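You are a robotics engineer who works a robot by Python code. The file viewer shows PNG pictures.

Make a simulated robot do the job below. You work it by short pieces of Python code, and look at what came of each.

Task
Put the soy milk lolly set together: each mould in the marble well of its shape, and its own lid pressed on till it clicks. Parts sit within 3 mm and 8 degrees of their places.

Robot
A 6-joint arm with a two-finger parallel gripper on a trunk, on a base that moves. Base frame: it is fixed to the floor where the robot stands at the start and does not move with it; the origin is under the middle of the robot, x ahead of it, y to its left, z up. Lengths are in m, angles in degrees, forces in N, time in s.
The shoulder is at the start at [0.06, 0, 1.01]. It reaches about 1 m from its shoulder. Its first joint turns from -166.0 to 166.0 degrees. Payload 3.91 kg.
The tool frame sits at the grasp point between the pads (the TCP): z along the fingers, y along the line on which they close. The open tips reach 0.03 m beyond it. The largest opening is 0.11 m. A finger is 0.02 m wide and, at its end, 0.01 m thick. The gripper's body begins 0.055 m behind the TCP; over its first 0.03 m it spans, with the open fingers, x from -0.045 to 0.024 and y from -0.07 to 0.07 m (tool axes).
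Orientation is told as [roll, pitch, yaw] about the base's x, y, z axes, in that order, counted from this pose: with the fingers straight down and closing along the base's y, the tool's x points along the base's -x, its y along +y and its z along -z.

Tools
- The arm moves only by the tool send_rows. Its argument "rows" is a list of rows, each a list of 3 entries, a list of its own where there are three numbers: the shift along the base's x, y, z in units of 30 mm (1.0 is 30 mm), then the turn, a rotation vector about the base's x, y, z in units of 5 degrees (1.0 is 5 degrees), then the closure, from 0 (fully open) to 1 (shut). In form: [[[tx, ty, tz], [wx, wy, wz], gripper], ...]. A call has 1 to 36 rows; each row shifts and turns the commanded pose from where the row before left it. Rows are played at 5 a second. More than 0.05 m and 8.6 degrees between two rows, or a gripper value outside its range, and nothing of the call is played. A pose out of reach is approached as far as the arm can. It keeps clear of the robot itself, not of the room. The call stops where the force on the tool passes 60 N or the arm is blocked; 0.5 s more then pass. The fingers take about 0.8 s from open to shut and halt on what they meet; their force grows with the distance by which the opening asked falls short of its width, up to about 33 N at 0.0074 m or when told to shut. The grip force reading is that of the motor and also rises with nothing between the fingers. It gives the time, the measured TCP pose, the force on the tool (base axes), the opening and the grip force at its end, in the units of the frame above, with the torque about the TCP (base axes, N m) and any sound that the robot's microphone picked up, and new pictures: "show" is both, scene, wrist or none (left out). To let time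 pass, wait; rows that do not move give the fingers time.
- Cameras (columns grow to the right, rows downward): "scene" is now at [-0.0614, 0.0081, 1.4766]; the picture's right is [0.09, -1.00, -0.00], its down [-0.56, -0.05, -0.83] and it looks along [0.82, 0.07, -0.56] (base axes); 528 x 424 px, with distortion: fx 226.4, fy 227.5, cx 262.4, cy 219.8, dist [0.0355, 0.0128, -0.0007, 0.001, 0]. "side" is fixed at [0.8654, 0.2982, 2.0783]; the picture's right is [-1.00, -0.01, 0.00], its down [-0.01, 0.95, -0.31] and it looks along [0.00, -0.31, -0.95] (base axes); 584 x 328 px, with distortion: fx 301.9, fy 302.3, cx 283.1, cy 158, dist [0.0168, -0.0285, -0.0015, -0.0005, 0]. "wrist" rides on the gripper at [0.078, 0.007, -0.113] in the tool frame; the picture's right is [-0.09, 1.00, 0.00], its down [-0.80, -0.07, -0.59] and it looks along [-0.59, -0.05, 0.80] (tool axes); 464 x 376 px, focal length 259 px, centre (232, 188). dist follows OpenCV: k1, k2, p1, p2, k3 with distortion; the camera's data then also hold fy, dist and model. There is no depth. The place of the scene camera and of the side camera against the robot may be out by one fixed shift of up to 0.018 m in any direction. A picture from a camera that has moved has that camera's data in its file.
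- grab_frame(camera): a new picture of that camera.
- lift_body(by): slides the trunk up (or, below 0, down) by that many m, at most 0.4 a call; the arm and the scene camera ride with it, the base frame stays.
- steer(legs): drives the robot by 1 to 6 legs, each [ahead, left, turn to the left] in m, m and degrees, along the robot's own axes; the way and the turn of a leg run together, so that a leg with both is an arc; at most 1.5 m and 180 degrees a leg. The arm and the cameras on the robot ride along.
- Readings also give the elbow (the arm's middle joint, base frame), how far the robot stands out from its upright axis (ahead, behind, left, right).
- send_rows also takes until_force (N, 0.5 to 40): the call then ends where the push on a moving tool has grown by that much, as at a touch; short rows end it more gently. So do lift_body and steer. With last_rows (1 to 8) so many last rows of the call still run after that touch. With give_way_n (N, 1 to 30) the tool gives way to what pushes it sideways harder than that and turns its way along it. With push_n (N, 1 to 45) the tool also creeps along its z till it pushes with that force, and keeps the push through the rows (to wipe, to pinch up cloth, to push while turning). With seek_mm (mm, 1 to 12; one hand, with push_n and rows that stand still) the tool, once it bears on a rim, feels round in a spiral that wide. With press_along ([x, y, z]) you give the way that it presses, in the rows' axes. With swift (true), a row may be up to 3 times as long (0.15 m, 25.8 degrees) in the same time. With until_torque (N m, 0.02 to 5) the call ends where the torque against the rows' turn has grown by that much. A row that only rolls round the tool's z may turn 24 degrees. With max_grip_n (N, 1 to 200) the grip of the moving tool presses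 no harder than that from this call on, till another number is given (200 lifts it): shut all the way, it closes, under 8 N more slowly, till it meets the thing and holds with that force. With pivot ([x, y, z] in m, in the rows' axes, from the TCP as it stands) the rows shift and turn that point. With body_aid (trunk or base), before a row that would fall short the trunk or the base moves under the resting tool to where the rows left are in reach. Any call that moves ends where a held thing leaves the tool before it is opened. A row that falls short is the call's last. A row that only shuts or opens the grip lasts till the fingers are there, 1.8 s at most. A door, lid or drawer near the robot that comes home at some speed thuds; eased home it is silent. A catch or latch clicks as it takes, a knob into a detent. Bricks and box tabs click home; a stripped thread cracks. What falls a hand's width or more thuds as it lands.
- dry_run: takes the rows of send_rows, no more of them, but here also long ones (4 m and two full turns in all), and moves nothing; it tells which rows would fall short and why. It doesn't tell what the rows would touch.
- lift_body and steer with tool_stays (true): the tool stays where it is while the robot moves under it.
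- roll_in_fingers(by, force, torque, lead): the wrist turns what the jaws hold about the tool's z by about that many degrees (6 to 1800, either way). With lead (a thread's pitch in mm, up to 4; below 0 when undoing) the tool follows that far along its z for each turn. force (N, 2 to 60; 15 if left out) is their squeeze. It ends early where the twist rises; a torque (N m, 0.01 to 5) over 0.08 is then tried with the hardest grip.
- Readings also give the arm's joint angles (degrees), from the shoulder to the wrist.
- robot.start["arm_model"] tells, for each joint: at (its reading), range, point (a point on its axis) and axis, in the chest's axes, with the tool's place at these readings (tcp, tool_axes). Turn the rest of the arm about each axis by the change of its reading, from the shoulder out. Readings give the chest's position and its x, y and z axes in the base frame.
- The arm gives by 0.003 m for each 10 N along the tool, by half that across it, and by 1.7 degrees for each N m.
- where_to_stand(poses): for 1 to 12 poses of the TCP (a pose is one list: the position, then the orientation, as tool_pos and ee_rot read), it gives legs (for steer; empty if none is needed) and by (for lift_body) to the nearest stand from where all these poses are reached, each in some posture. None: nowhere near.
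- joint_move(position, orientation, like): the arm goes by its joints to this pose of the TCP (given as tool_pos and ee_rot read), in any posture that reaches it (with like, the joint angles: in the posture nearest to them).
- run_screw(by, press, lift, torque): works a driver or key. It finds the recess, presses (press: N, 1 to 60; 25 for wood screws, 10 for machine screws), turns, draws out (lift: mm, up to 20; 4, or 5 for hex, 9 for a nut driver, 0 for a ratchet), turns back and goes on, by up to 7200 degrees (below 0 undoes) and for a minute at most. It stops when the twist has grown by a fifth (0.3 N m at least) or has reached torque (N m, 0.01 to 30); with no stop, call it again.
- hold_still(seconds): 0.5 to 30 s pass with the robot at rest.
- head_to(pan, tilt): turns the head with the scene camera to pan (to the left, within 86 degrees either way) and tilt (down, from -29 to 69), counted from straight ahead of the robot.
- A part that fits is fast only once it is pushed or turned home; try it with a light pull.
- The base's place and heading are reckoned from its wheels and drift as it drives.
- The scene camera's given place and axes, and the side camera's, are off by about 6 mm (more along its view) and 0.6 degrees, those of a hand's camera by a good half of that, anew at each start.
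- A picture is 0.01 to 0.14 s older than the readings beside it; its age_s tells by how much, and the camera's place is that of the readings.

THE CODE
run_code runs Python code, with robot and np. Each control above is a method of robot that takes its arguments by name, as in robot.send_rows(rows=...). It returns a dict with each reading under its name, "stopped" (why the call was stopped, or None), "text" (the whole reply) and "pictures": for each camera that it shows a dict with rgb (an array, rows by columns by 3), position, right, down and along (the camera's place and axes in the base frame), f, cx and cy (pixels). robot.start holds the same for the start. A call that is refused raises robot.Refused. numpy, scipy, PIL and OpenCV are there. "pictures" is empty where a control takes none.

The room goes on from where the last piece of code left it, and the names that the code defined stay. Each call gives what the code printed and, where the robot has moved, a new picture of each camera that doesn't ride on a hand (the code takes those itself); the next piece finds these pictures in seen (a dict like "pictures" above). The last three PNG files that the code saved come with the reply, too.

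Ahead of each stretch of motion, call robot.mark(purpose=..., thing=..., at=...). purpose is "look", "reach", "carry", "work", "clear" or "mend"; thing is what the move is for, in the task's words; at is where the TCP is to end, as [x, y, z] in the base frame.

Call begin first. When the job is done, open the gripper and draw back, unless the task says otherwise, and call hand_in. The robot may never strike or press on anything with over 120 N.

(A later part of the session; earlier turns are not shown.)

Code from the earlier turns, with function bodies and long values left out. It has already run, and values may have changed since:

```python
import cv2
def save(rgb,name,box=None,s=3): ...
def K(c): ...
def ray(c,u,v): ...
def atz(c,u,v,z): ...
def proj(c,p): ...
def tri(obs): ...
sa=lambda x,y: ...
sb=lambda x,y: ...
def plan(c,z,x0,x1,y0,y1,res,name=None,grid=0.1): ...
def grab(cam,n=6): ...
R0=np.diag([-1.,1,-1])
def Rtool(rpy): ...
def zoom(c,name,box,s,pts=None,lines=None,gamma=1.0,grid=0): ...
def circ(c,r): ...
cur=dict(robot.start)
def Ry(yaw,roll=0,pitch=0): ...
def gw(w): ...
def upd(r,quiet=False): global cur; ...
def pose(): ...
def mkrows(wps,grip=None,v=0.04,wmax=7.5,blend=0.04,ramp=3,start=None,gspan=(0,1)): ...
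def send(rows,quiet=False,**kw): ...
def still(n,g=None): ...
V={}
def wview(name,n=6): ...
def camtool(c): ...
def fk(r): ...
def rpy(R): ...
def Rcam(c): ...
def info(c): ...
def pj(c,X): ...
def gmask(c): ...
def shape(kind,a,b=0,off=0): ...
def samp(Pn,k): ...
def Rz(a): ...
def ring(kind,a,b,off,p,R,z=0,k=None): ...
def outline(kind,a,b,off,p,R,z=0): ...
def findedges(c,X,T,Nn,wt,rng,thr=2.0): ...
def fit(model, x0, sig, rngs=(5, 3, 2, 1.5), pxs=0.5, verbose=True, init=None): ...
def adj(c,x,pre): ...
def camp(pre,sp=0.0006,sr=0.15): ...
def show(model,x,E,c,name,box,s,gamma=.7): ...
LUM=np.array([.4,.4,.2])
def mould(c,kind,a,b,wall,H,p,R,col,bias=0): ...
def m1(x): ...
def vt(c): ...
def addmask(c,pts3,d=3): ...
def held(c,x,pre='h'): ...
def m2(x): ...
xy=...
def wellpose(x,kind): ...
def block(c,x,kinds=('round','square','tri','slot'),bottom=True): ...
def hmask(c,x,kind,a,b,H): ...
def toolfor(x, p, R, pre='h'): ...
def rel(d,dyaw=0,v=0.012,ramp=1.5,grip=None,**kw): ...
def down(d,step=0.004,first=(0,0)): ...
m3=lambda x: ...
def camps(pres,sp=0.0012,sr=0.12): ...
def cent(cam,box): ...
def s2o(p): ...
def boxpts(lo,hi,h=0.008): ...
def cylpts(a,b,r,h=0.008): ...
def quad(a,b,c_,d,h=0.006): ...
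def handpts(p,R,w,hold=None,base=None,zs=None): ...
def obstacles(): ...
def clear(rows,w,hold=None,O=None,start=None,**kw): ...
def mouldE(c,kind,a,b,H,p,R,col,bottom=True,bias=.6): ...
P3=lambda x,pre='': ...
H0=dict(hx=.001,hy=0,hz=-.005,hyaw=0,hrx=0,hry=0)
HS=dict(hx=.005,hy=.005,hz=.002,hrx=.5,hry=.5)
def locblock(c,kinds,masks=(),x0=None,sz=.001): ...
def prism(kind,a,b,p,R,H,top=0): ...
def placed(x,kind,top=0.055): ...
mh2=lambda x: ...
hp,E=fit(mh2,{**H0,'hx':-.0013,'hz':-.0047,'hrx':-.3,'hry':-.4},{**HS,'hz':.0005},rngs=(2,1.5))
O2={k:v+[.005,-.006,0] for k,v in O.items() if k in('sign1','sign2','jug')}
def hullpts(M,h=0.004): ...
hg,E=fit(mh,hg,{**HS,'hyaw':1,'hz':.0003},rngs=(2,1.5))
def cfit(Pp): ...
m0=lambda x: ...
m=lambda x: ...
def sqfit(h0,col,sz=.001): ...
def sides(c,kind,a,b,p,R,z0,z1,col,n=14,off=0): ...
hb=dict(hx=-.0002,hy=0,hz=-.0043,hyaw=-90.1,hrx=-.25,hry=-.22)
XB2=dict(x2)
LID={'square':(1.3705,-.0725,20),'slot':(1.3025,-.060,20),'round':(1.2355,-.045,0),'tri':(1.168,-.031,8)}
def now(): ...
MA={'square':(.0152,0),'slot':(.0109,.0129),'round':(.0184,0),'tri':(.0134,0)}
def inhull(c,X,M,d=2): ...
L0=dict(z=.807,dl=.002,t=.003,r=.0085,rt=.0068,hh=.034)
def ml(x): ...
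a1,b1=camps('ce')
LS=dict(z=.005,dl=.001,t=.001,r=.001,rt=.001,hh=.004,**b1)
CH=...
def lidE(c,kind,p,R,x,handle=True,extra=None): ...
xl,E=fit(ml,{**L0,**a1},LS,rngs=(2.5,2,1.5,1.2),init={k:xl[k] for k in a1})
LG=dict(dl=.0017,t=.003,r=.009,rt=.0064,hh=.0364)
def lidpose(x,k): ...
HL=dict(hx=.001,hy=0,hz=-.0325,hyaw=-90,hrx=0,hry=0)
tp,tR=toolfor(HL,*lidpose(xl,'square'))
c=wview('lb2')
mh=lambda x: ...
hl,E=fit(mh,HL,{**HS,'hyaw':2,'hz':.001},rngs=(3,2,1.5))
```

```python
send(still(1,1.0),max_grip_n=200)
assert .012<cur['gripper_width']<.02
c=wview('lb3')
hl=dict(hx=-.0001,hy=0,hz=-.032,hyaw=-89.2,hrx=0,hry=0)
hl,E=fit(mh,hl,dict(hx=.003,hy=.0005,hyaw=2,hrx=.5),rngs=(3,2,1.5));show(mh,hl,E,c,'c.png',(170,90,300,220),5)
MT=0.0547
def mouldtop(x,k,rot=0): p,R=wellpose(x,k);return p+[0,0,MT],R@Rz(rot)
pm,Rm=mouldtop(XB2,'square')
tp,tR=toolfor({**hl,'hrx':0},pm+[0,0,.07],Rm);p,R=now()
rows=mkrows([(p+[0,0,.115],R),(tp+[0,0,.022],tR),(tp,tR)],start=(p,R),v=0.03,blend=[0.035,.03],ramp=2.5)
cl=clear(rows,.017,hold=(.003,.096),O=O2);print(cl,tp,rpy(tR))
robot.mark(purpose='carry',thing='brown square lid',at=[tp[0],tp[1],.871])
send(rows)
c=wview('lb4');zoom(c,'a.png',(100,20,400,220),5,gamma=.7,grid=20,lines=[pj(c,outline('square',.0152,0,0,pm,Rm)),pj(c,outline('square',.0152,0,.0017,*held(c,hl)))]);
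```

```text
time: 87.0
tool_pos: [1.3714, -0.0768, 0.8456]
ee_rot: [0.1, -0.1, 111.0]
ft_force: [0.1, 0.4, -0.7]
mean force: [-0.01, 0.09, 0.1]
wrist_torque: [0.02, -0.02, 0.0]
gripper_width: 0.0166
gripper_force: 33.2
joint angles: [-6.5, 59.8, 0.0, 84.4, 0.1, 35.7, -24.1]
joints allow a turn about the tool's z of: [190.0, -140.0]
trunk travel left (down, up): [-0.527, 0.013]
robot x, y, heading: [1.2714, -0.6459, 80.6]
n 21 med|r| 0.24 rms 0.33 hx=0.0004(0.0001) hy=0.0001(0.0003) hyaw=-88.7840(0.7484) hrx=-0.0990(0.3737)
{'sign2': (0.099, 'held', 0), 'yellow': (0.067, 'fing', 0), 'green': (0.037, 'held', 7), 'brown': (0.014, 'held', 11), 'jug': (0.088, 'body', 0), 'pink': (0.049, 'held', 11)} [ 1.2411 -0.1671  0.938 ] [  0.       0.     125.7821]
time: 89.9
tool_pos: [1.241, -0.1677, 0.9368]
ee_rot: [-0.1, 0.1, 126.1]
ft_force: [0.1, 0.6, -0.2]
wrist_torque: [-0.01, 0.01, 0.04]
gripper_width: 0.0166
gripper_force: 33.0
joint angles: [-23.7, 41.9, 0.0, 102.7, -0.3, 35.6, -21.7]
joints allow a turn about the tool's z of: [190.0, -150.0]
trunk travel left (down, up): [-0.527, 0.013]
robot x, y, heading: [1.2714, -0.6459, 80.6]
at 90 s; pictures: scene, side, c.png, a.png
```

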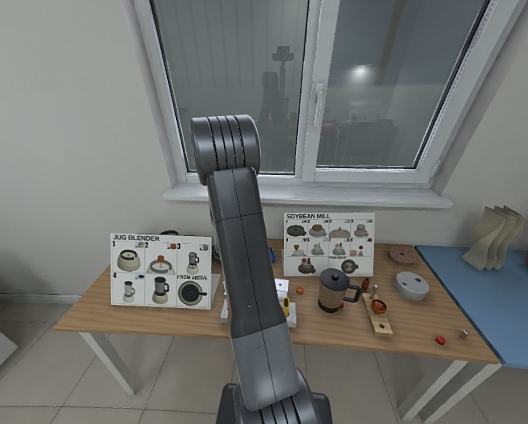

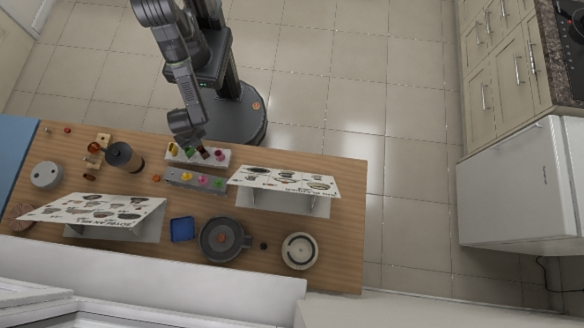

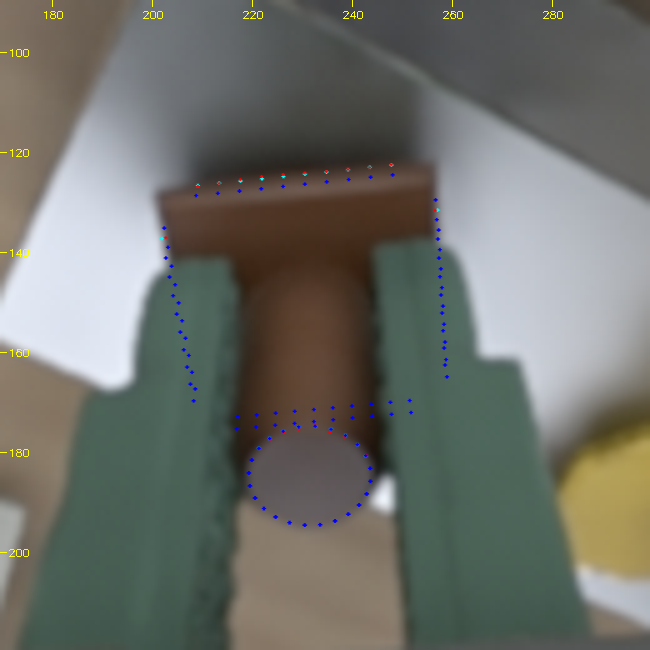

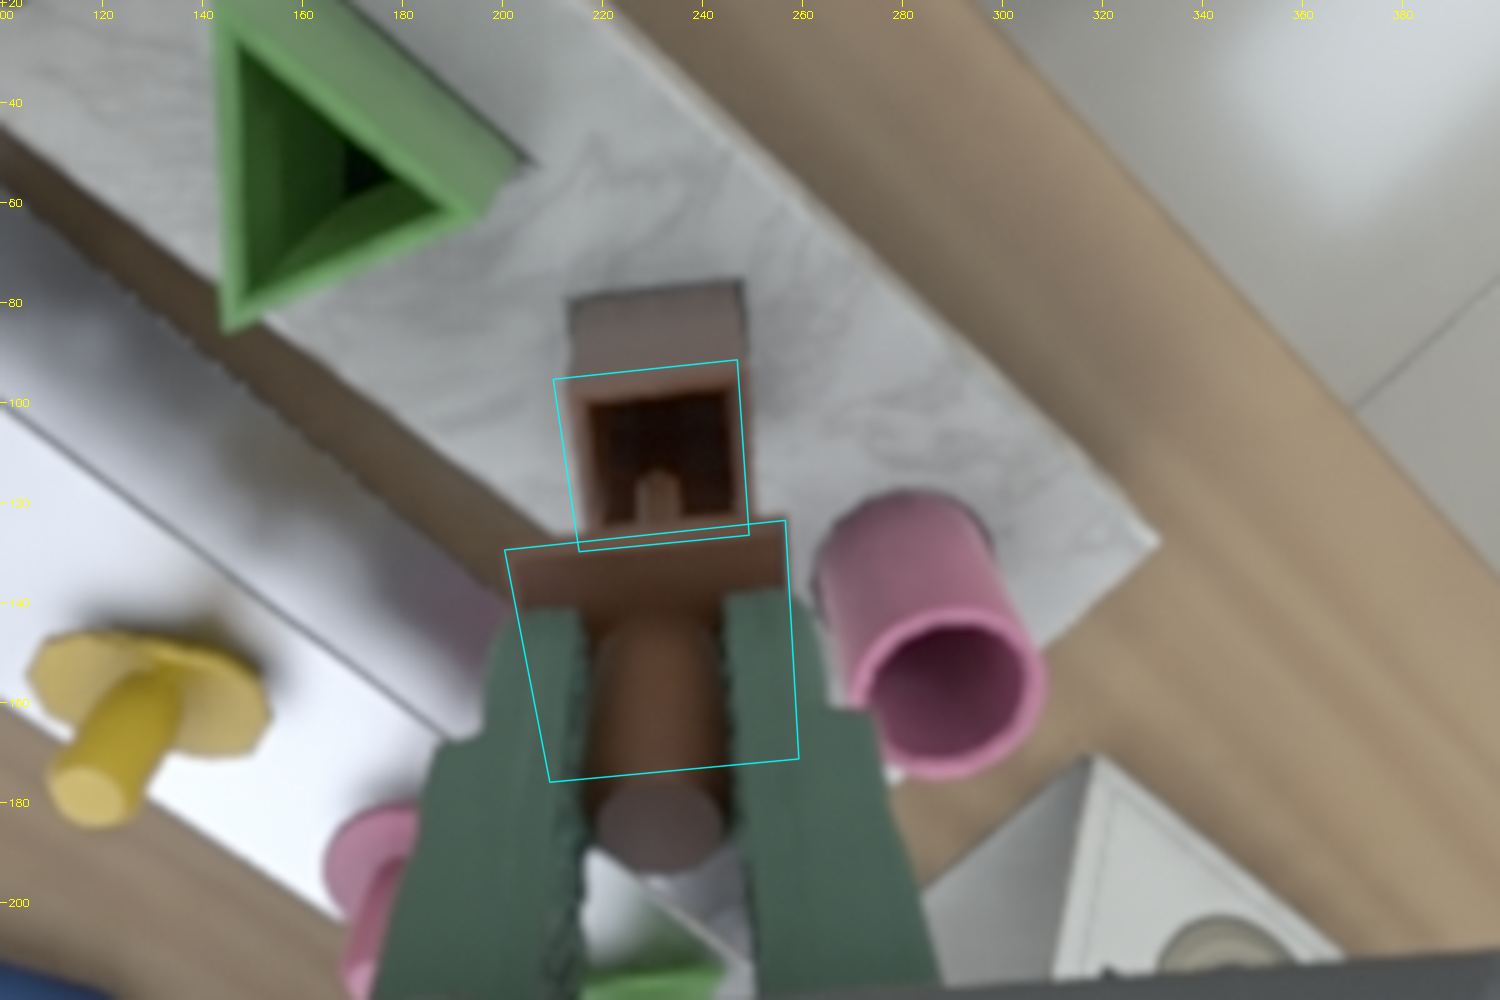

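```python
KS=('round','square','tri','slot')
def lidmasks(c,k,h): p,R=held(c,h);return [prism(k,MA[k][0]+.002,MA[k][1],p,R,.004),prism('round',.009,0,p,R,0,.037),prism('round',.003,0,p,R,.06)]
def locrim(c,k,h,done=(),box=(170,60,300,200)):
    Ms=lidmasks(c,k,h)
    xx=locblock(c,(),Ms+[placed(XB2,q) for q in KS]+[prism('round',.009,0,*mouldtop(XB2,q),0,.04) for q in done],XB2)
    cm=c
    for M in Ms:cm=addmask(cm,M,2)
    pm,Rm=mouldtop(xx,k)
    mr=lambda x:[(cm,ring(k,*MA[k],-x['wall'],P3(x),Rm@Rz(x['yaw']),-.0015),LUM,None,0)]
    xr,E=fit(mr,dict(x=pm[0],y=pm[1],z=pm[2],yaw=0,wall=WALL[k]),dict(x=.001,y=.001,yaw=1.5,wall=.0001),rngs=(2.5,2,1.5))
    show(mr,xr,E,cm,'b.png',box,7);print('rim - well',P3(xr)-pm);return P3(xr),Rm@Rz(xr['yaw']),xx
WALL={}
for k,vn in(('square','b6'),('tri','g8'),('round','p8'),('slot','y10')):
    cc=V[vn];h={'square':hb,'tri':hg,'round':hp,'slot':xy}[k]
    mr=lambda x:[(cc,ring(k,*MA[k],-x['wall'],*held(cc,x),-.0015),LUM,None,0)]
    h0={q:h[q] for q in H0};xr,E=fit(mr,{**h0,'wall':.003},dict(hx=.002,hy=.002,hyaw=2,wall=.001),rngs=(3,2,1.5));WALL[k]=xr['wall'];print(k,h0)
pm,Rm,x2=locrim(c,'square',hl)
p,R=held(c,hl);print(pm-p,rpy(Rm@R0),rpy(R@R0))
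for L_ in(.05,.055,.06):print(L_,pj(c,p+R@[0,-.003,-L_]))
```

```text
n 40 med|r| 0.11 rms 0.32 hx=-0.0007(0.0001) hy=-0.0002(0.0001) hyaw=-90.2668(0.5335) wall=0.0029(0.0001)
square {'hx': -0.0002, 'hy': 0, 'hz': -0.0043, 'hyaw': -90.1, 'hrx': -0.25, 'hry': -0.22}
n 34 med|r| 0.14 rms 0.27 hx=0.0028(0.0001) hy=-0.0066(0.0001) hyaw=90.2297(0.4940) wall=0.0029(0.0001)
tri {'hx': np.float64(0.0012723556357636602), 'hy': np.float64(-0.0069237722885934425), 'hz': np.float64(-0.004763289255611474), 'hyaw': np.float64(90.2652989280305), 'hrx': np.float64(0.03814593171440618), 'hry': np.float64(0.6540134746638184)}
n 48 med|r| 0.12 rms 0.26 hx=-0.0012(0.0001) hy=0.0005(0.0001) hyaw=-0.0001(2.0000) wall=0.0031(0.0000)
round {'hx': np.float64(-0.0012630814858375224), 'hy': np.float64(-0.00021228396641436416), 'hz': np.float64(-0.005136290253874005), 'hyaw': 0, 'hrx': np.float64(-0.2415934195272686), 'hry': np.float64(-0.29192615193716503)}
n 47 med|r| 0.11 rms 0.31 hx=0.0029(0.0001) hy=0.0004(0.0001) hyaw=1.1824(0.3244) wall=0.0029(0.0001)
slot {'hx': np.float64(0.00221214544040573), 'hy': np.float64(-2.7307862216798946e-05), 'hz': np.float64(-0.005202609152370037), 'hyaw': np.float64(0.5963753694988927), 'hrx': np.float64(-0.16202937745850013), 'hry': np.float64(0.04902572378479717)}
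n 45 med|r| 0.08 rms 0.28 bx=1.2734(0.0004) by=-0.1709(0.0002) bz=0.7823(0.0006) byaw=-7.9783(0.1182)
n 21 med|r| 0.13 rms 0.19 x=1.2388(0.0001) y=-0.1666(0.0002) yaw=-0.1166(0.9201) wall=0.0030(0.0001)
rim - well [-0.0002 -0.0005  0.    ]
[-0.0008  0.0002 -0.0695] [ 0.      0.     36.9051] [-0.2617 -0.0775 37.4042]
0.05 [[231.0061 117.5831]]
0.055 [[231.0126 115.2451]]
0.06 [[231.0189 112.9963]]
at 90 s; pictures: a.png, b.png
```

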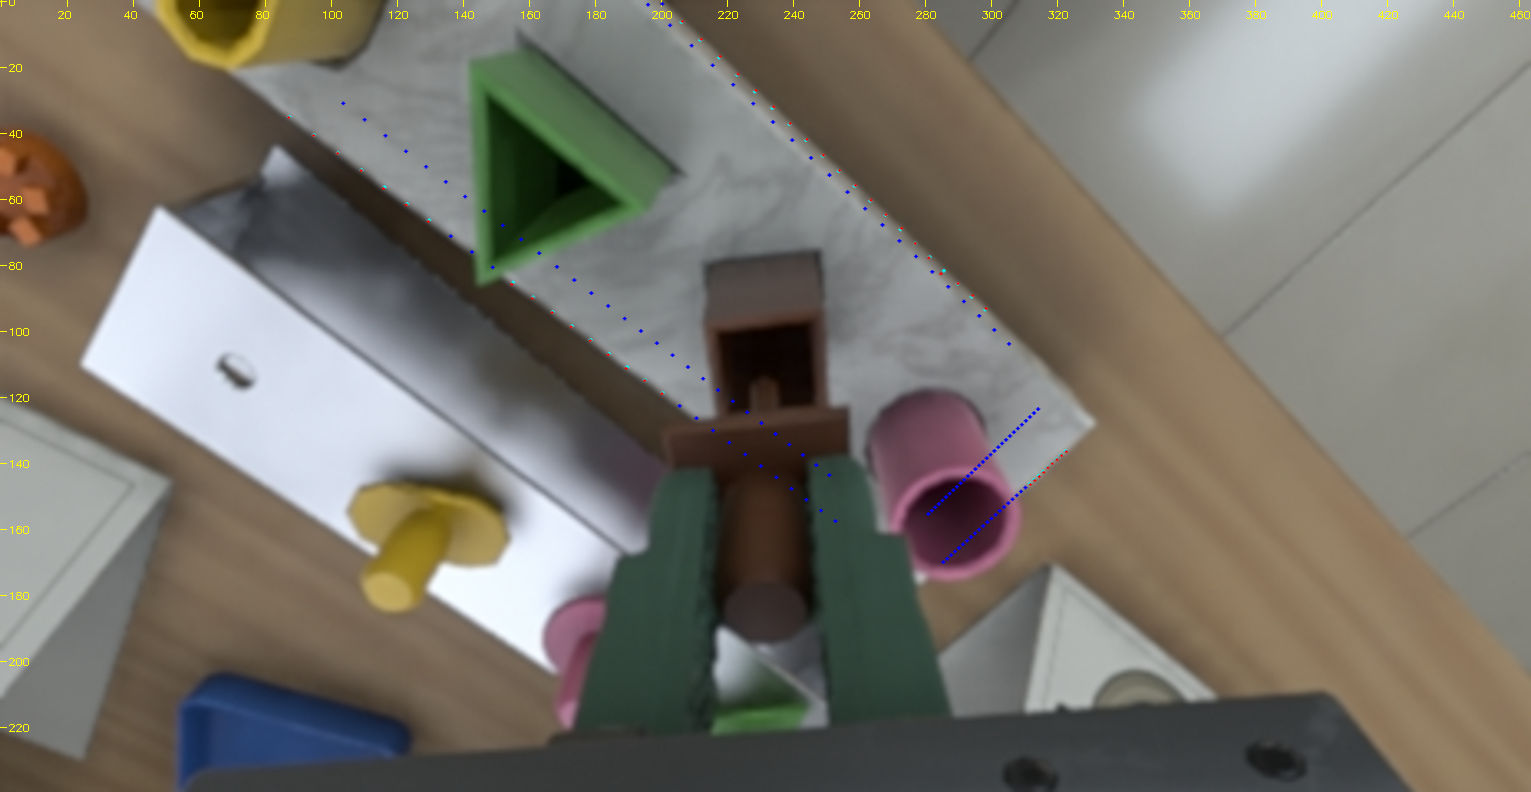

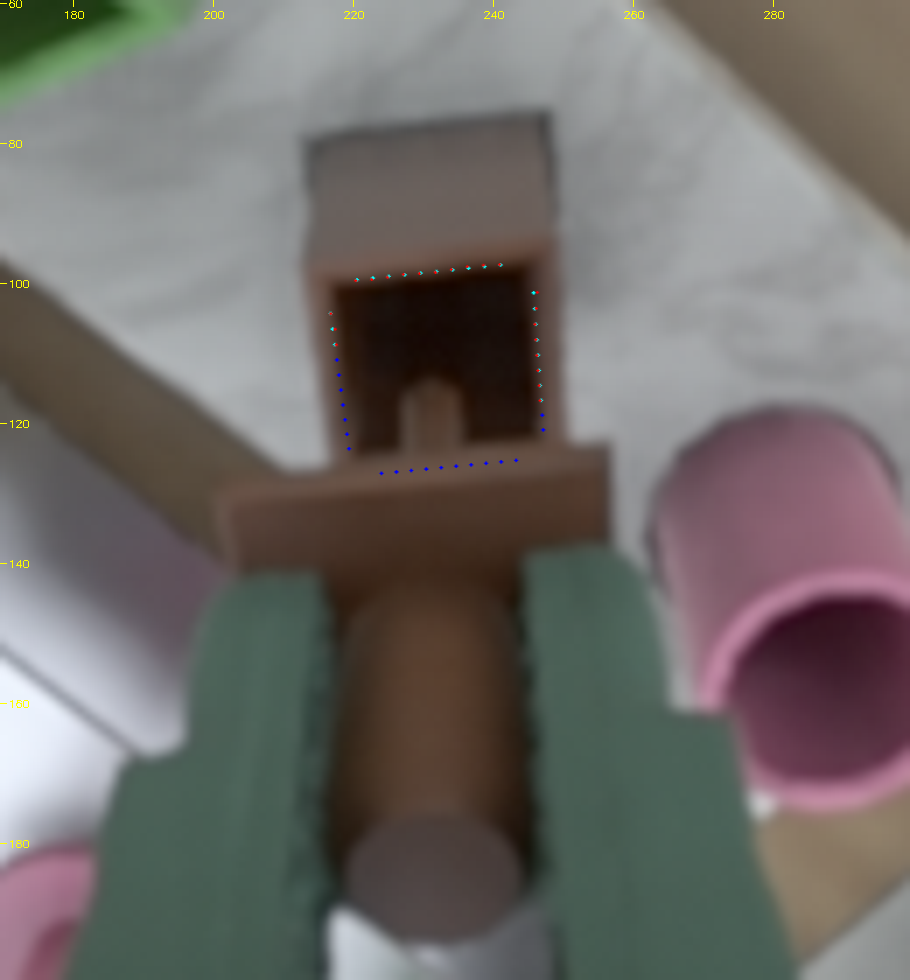

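```python
tp,tR=toolfor(hl,pm+[0,0,.024],Rm)
send(mkrows([(tp,tR)],start=now(),v=0.018,ramp=2),quiet=True)
c=wview('lb5');pm0=pm-mouldtop(x2,'square')[0]
pm,Rm,x2=locrim(c,'square',hl)
p,R=held(c,hl);print(pm-p,mouldtop(x2,'square')[0]+pm0-p,rpy(Rm@R0),rpy(R@R0),cur['tool_pos'],cur['ft_force'])
```

```text
n 43 med|r| 0.06 rms 0.11 bx=1.2749(0.0004) by=-0.1701(0.0002) bz=0.7804(0.0005) byaw=-7.9894(0.1012)
n 5 med|r| 0.25 rms 0.26 x=1.2406(0.0008) y=-0.1653(0.0006) yaw=0.1847(1.1176) wall=0.0029(0.0001)
rim - well [ 0. -0.  0.]
[ 0.0009  0.0005 -0.0234] [ 0.0006  0.0001 -0.0234] [ 0.      0.     37.1953] [-0.0178  0.2419 36.9185] [1.2402, -0.1681, 0.8921] [0.1, -1.4, -0.8]
at 91 s; pictures: scene, side, a.png, b.png
```

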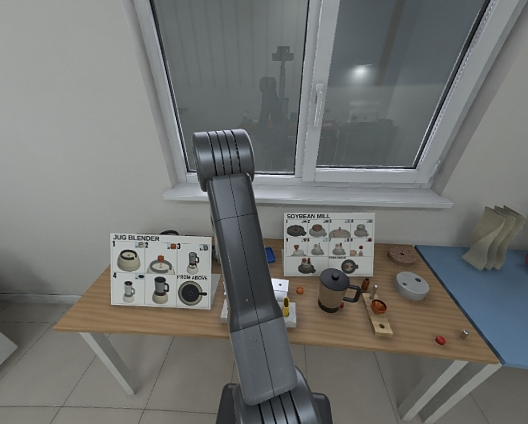

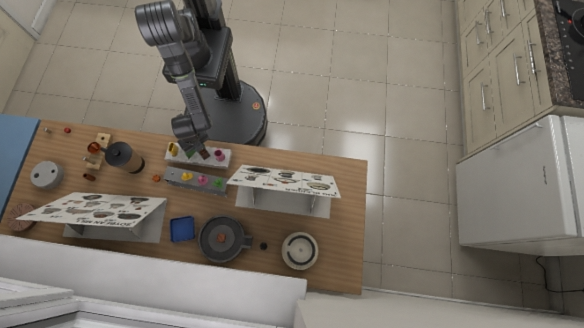

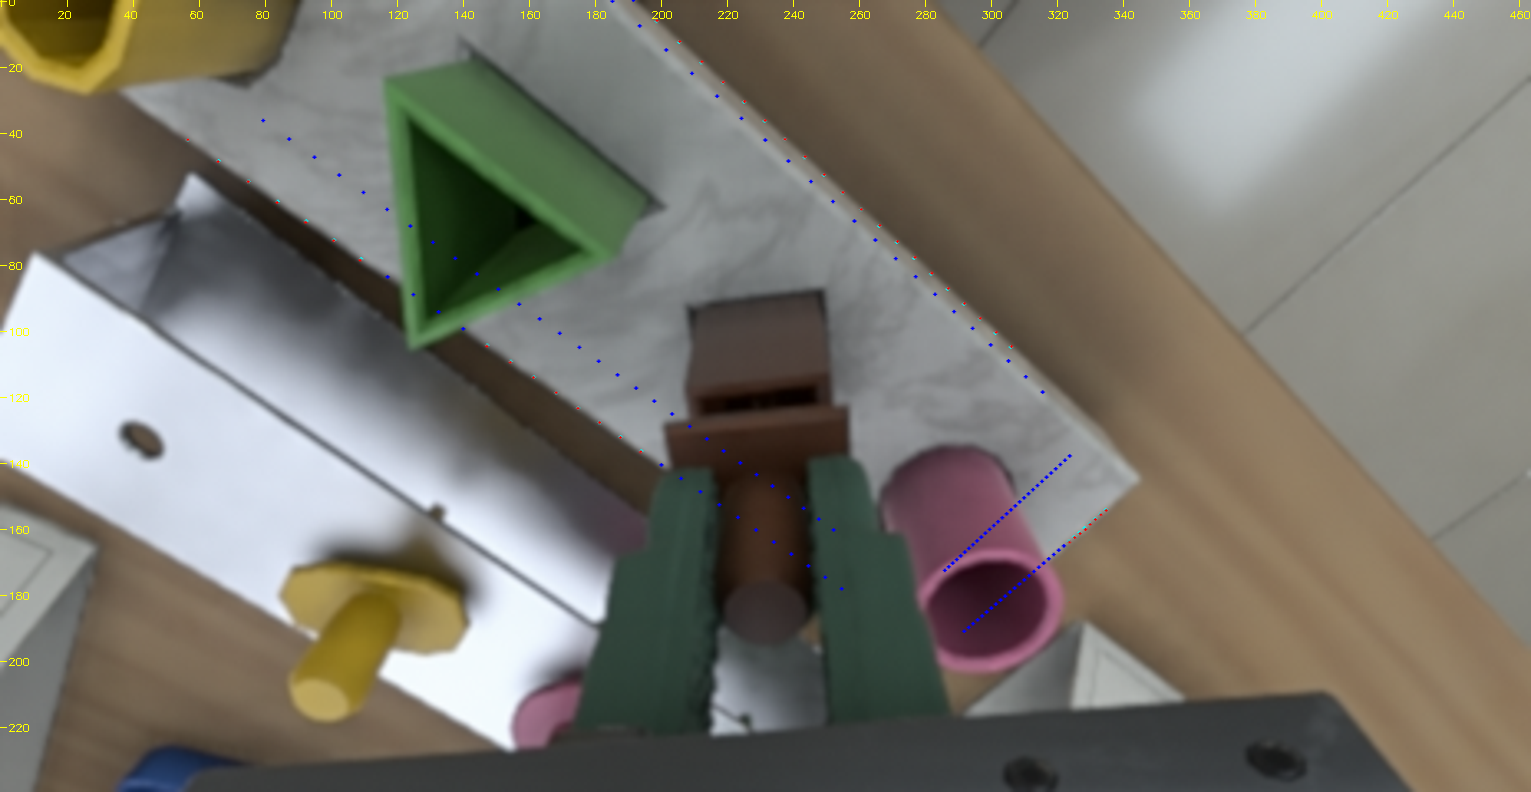

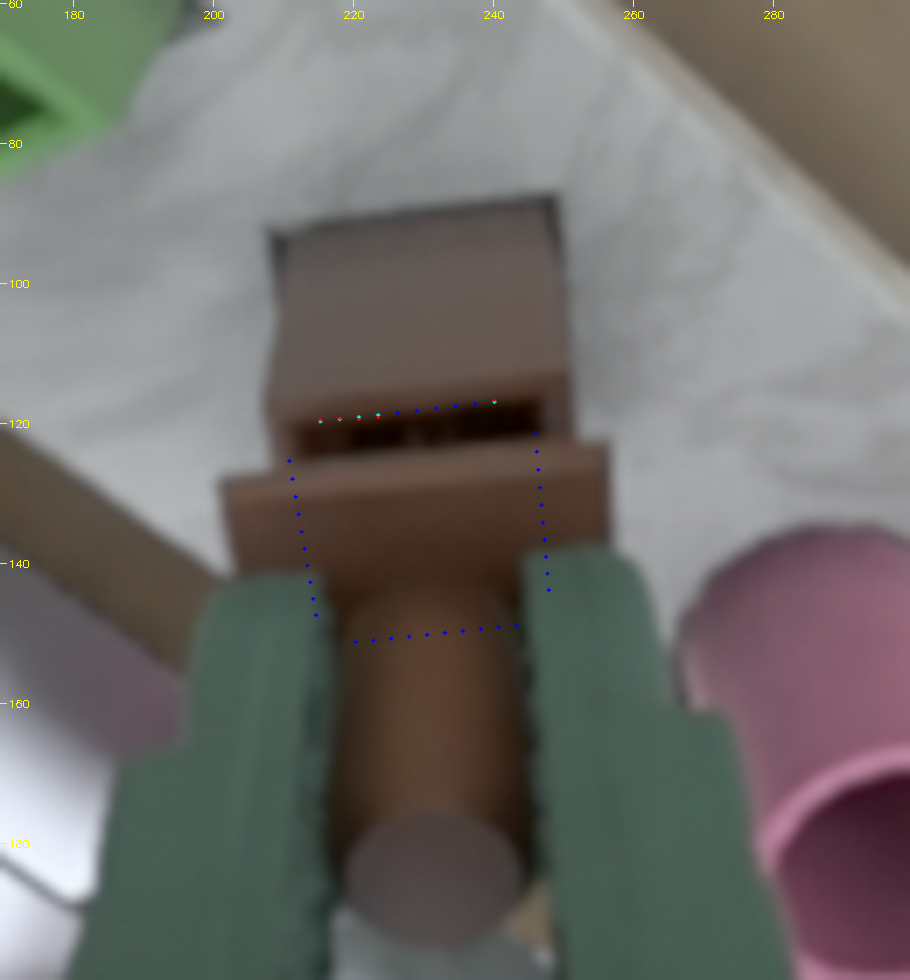

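```python
p,R=pose()
robot.mark(purpose='work',thing='brown square lid',at=(p-[0,0,.0205]).tolist())
rows=down(.012,.004,(0.0005,0.0002))+down(.016,.002)
r=send(rows,until_force=22)
c=wview('lb6');p,R=held(c,hl)
x2=locblock(c,(),lidmasks(c,'square',hl)+[placed(XB2,q) for q in KS],XB2);print('lid top - rim',p-mouldtop(x2,'square')[0])
zoom(c,'b.png',(170,80,300,210),7,gamma=.7,grid=20,lines=[pj(c,outline('square',.0152,0,.0017,p,R)),pj(c,outline('round',.0064,0,0,p,R,.0364))]);
```

```text
time: 94.3
tool_pos: [1.241, -0.1667, 0.8716]
ee_rot: [0.4, 0.0, 125.6]
ft_force: [-1.6, -0.4, 1.3]
wrist_torque: [0.0, 0.02, 0.01]
gripper_width: 0.0166
gripper_force: 32.8
joint angles: [-23.5, 50.9, 0.0, 102.2, 0.8, 26.9, -22.3]
joints allow a turn about the tool's z of: [190.0, -150.0]
trunk travel left (down, up): [-0.527, 0.013]
robot x, y, heading: [1.2714, -0.6459, 80.6]
heard: snap
stopped in row 11: the force on the tool changed by as much as was asked; the commanded pose now lies on the row's line, as far along as the tool got
n 44 med|r| 0.05 rms 0.11 bx=1.2741(0.0004) by=-0.1701(0.0002) bz=0.7817(0.0004) byaw=-8.0068(0.0958)
lid top - rim [-0.0002  0.0004  0.0041]
at 94 s; pictures: scene, side, a.png, b.png
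```

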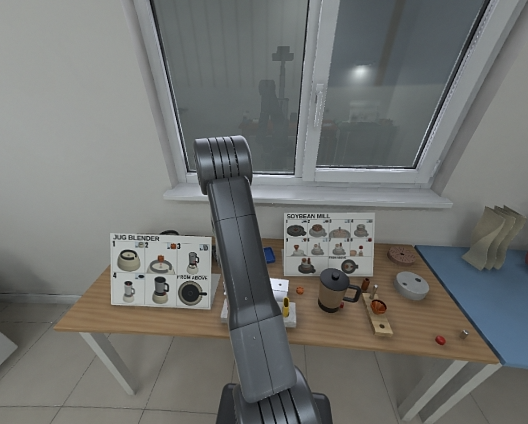

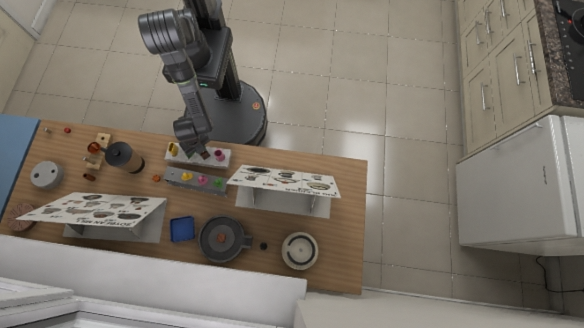

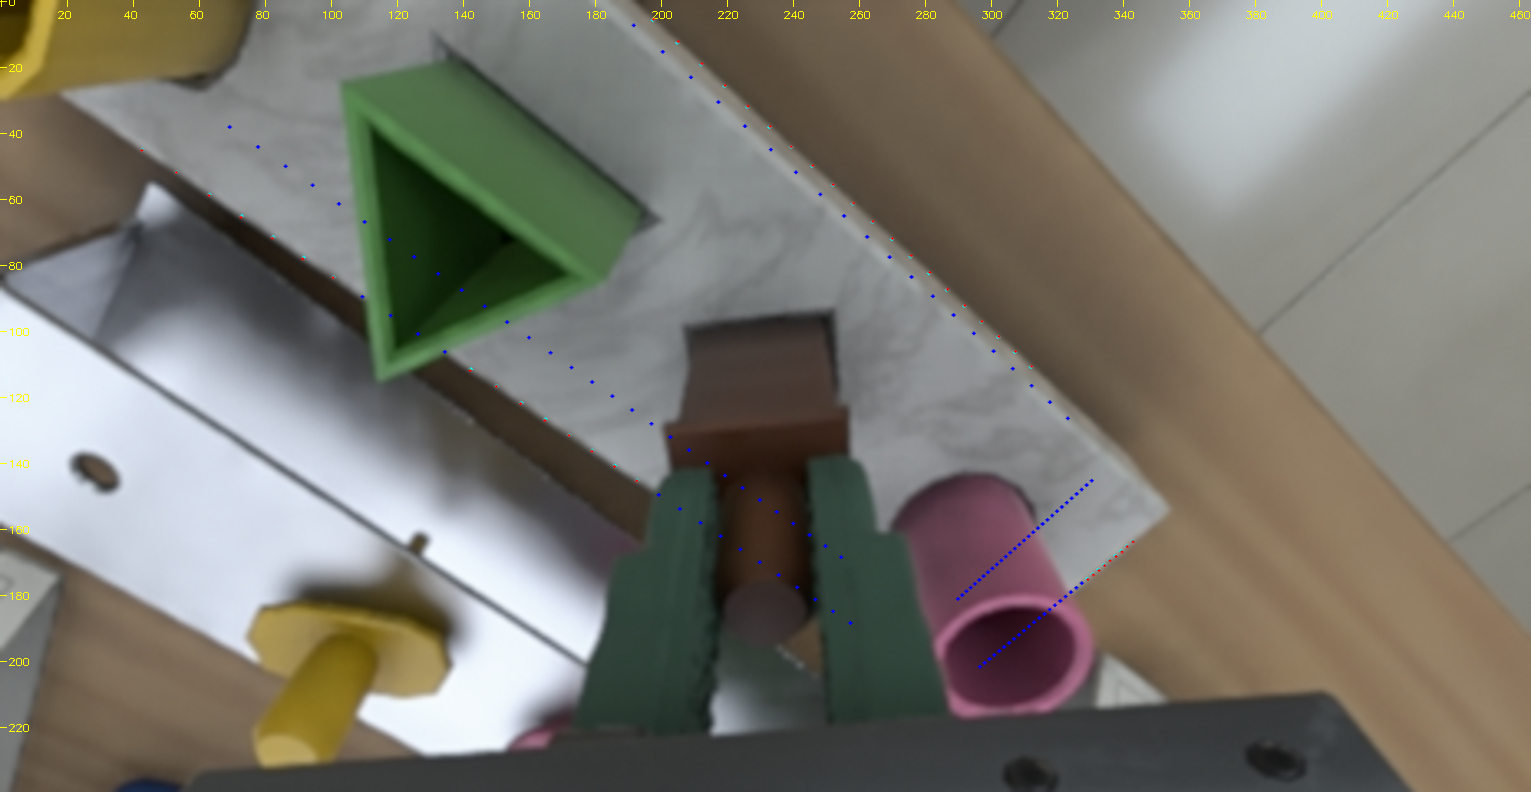

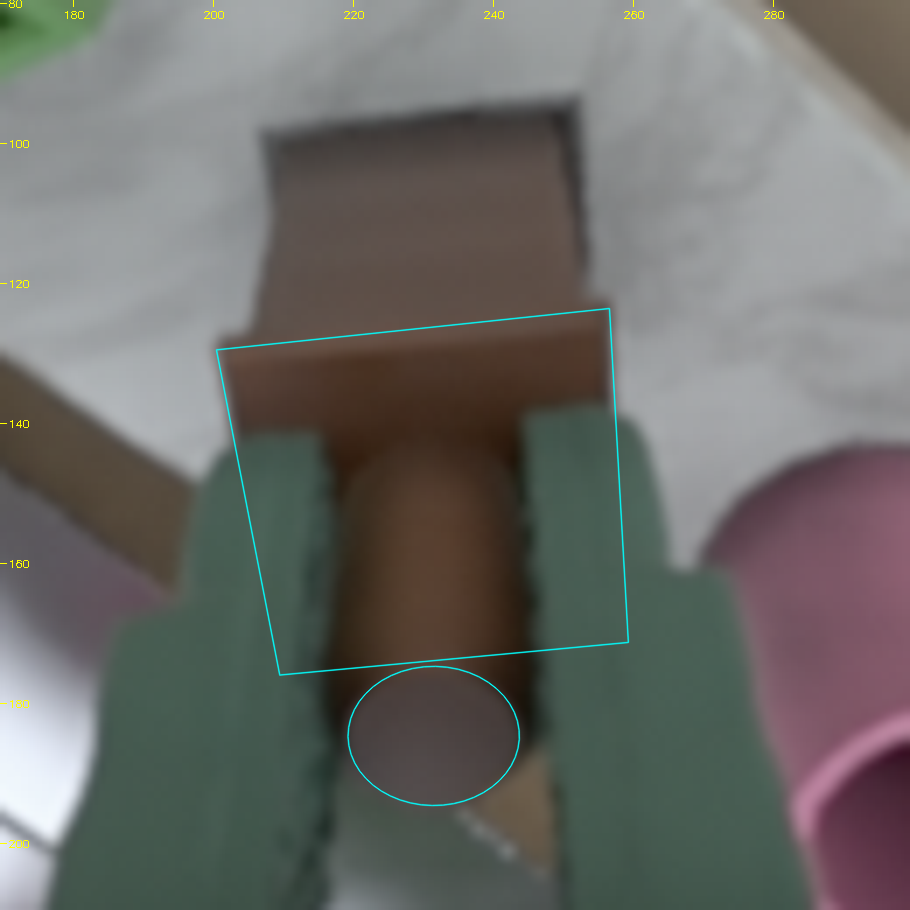

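```python
def lidobs(k,p,R): return np.vstack([hullpts(prism(k,MA[k][0]+.002,MA[k][1],p,R,.004)),cylpts(p,p+[0,0,.037],.0085,.004)])
def leave_to(k,name_old,name_new,yaw,via=None,dz=.049):
    global c
    p,R=now()
    robot.mark(purpose='clear',thing=name_old,at=(p+[0,0,.05]).tolist())
    send(still(1,gw(0.036)),quiet=True);assert cur['gripper_width']>0.03
    pl,Rl=lidpose(xl,k);tp=pl+[0,0,.0325+dz]-Rz(yaw)@[.001,0,0]
    rows=mkrows([(p+[0,0,.06],R),(tp+[0,0,.03],yaw),(tp,yaw)],start=(p,R),v=0.035,blend=[0.022,.03],ramp=2.5)
    cl=clear(rows+down(dz,.01),.036,O=O2);print(cl);assert min(v[0] for kk,v in cl.items() if v[2]>0)>.012
    robot.mark(purpose='reach',thing=name_new,at=(tp-[0,0,dz]).tolist())
    send(rows)
def fitlid(k,box=(150,70,350,200)):
    pl,Rl=lidpose(xl,k)
    m=lambda x:lidE(c,k,P3(x),Rz(x['yaw']),LG)
    x,E=fit(m,dict(x=pl[0],y=pl[1],z=.8118,yaw=xl[k+'yaw']),dict(x=.005,y=.005,z=.0007,yaw=3),rngs=(5,3,2,1.5));show(m,x,E,c,'a.png',box,6);return x
leave_to('slot','brown square lid','yellow oblong lid',109)
O2['brownlid']=lidobs('square',mouldtop(XB2,'square')[0]+[0,0,.004],mouldtop(XB2,'square')[1])
c=wview('ly1');xq=fitlid('slot');zoom(c,'b.png',(0,0,464,240),3.3,gamma=.8,grid=20);
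```

```text
{'yellow': (0.092, 'fing', 0), 'pink': (0.025, 'fing', 0), 'green': (0.028, 'fing', 0), 'brown': (0.01, 'fing', 0), 'sign2': (0.103, 'body', 12), 'sign1': (0.115, 'fore', 12)}
time: 96.8
tool_pos: [1.3059, -0.0632, 0.8926]
ee_rot: [-0.1, -0.2, 109.0]
ft_force: [0.9, -0.6, -0.2]
wrist_torque: [0.01, -0.01, 0.01]
gripper_width: 0.0359
gripper_force: 0.1
joint angles: [-13.8, 54.8, 0.0, 84.0, -0.1, 40.9, -14.7]
joints allow a turn about the tool's z of: [180.0, -150.0]
trunk travel left (down, up): [-0.527, 0.013]
robot x, y, heading: [1.2714, -0.6459, 80.6]
n 61 med|r| 0.17 rms 0.36 x=1.3043(0.0001) y=-0.0581(0.0002) z=0.8113(0.0005) yaw=17.9310(0.4433)
at 97 s; pictures: scene, side, a.png, b.png
```

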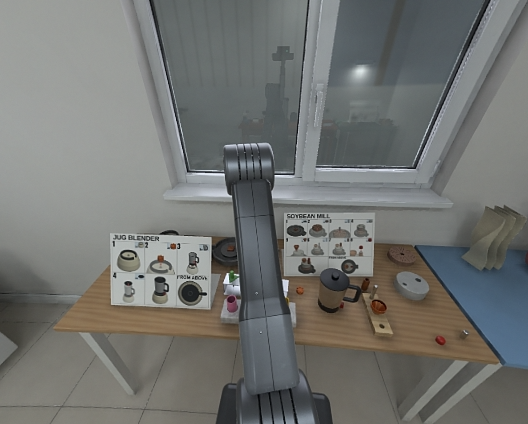

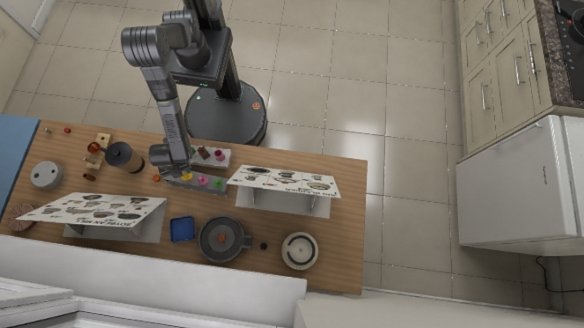

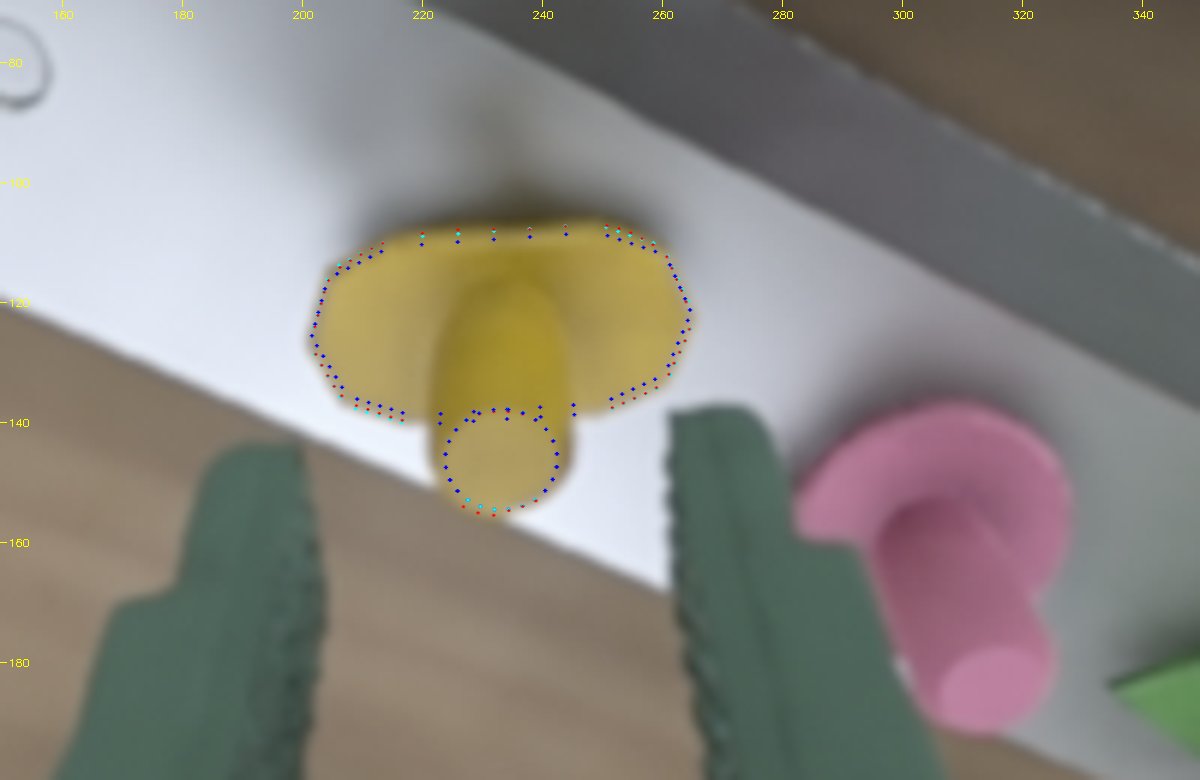

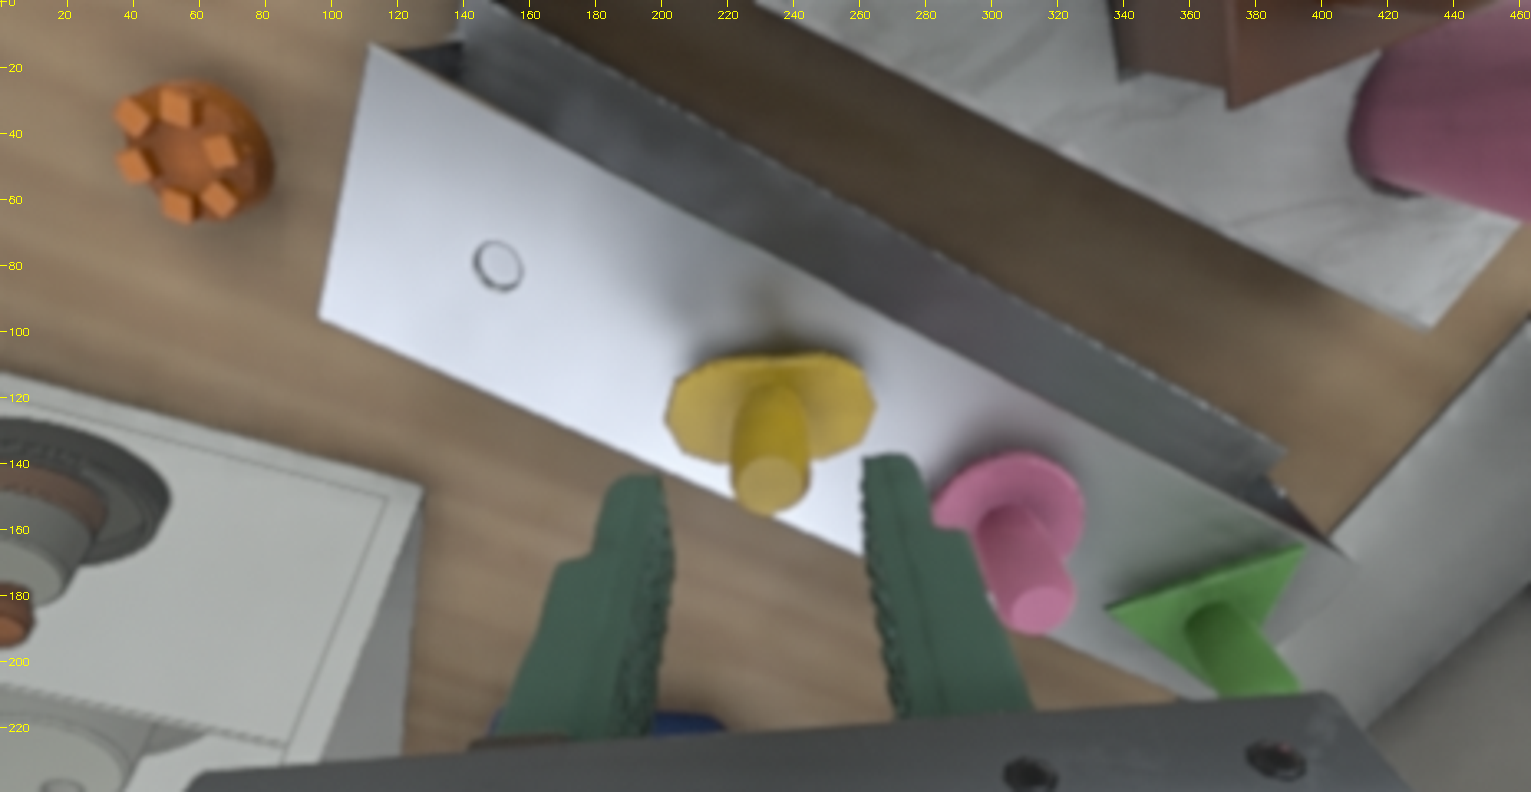

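```python
LG['dl']=.0019
def picklid(k,xq,hyaw):
    global c
    H={**HL,'hyaw':hyaw}
    tp,tR=toolfor(H,P3(xq),Rz(xq['yaw']))
    send(mkrows([(tp+[0,0,.03],tR),(tp,tR)],start=now(),v=0.02,ramp=2,blend=.01),quiet=True)
    c=wview('l'+k+'2')
    mh=lambda x:lidE(c,k,*held(c,x),LG)
    h,E=fit(mh,H,dict(hx=.005,hy=.005,hz=.0007,hyaw=1,hrx=.2,hry=.2),rngs=(4,3,2,1.5));show(mh,h,E,c,'a.png',(150,80,400,230),5)
    assert sum(e[2].sum() for e in E)>18 and abs(h['hx'])<.004 and abs(h['hy'])<.002
    send(still(1,1.0),quiet=True);print(cur['gripper_width'],cur['gripper_force'],cur['ft_force']);assert .014<cur['gripper_width']<.019
    c=wview('l'+k+'3')
    h,E=fit(mh,{**h,'hy':0,'hrx':0,'hry':0},dict(hx=.003,hy=.0004,hyaw=2,hrx=.2,hry=.4),rngs=(3,2,1.5));show(mh,h,E,c,'c.png',(160,90,300,220),5)
    return h
def carrylid(k,h,name,rot=0):
    global c
    pm,Rm=mouldtop(XB2,k,rot)
    tp,tR=toolfor(h,pm+[0,0,.07],Rm);p,R=now()
    rows=mkrows([(p+[0,0,.118],R),(tp+[0,0,.024],tR),(tp,tR)],start=(p,R),v=0.03,blend=[0.035,.03],ramp=2.5)
    cl=clear(rows,.017,hold=(.003,.092),O=O2);print(cl,tp,rpy(tR));assert min(v[0] for v in cl.values())>.01
    cl=clear(down(.07,.01),.036,O=O2,start=(tp,tR));print(cl);assert min(v[0] for v in cl.values() if v[1]!='fing')>.012
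    assert 'every row' in robot.dry_run(rows=rows+down(.075,.04))['text']
    robot.mark(purpose='carry',thing=name,at=[tp[0],tp[1],.872])
    send(rows)
    c=wview('l'+k+'4')
hl=picklid('slot',xq,-90)
carrylid('slot',hl,'yellow oblong lid')
pm,Rm,x2=locrim(c,'slot',hl,done=('square',))
p,R=held(c,hl);print(pm-p,rpy(Rm@R0),rpy(R@R0))
```

```text
n 36 med|r| 0.32 rms 0.46 hx=0.0012(0.0003) hy=-0.0007(0.0002) hz=-0.0323(0.0005) hyaw=-89.7165(0.4481) hrx=-0.0145(0.1879) hry=0.1145(0.1690)
0.0168 32.9 [-0.4, -0.3, 0.3]
n 40 med|r| 0.19 rms 0.46 hx=0.0010(0.0001) hy=-0.0001(0.0001) hyaw=-89.9482(0.4730) hrx=-0.0940(0.1614) hry=-0.4912(0.2509)
{'yellow': (0.013, 'held', 15), 'pink': (0.097, 'body', 0), 'green': (0.047, 'held', 15), 'brown': (0.069, 'fing', 0), 'brownlid': (0.06, 'body', 0), 'sign2': (0.105, 'body', 0), 'sign1': (0.113, 'fore', 0)} [ 1.3787 -0.1862  0.9383] [  0.094    0.4912 171.9463]
{'yellow': (0.003, 'fing', 7), 'green': (0.034, 'fing', 7), 'brownlid': (0.097, 'body', 7), 'brown': (0.105, 'fing', 7), 'jug': (0.081, 'cam', 7)}
time: 102.5
tool_pos: [1.3802, -0.1882, 0.9383]
ee_rot: [0.2, 0.3, 171.5]
ft_force: [0.4, -0.3, 0.3]
wrist_torque: [0.01, 0.01, 0.01]
gripper_width: 0.0168
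gripper_force: 33.3
joint angles: [-4.7, 41.3, 0.0, 104.2, -0.5, 34.6, -86.0]
joints allow a turn about the tool's z of: [260.0, -80.0]
trunk travel left (down, up): [-0.527, 0.013]
robot x, y, heading: [1.2714, -0.6459, 80.6]
n 44 med|r| 0.11 rms 0.13 bx=1.2730(0.0002) by=-0.1726(0.0004) bz=0.7826(0.0008) byaw=-7.9487(0.2442)
n 47 med|r| 0.23 rms 0.37 x=1.3757(0.0001) y=-0.1880(0.0001) yaw=0.7604(0.4595) wall=0.0030(0.0001)
rim - well [-0.0001 -0.0011  0.    ]
[-0.0026 -0.002  -0.0675] [ 0.      0.     82.8118] [ 0.3173  0.0661 81.6322]
at 102 s; pictures: scene, side, c.png, a.png, b.png
```

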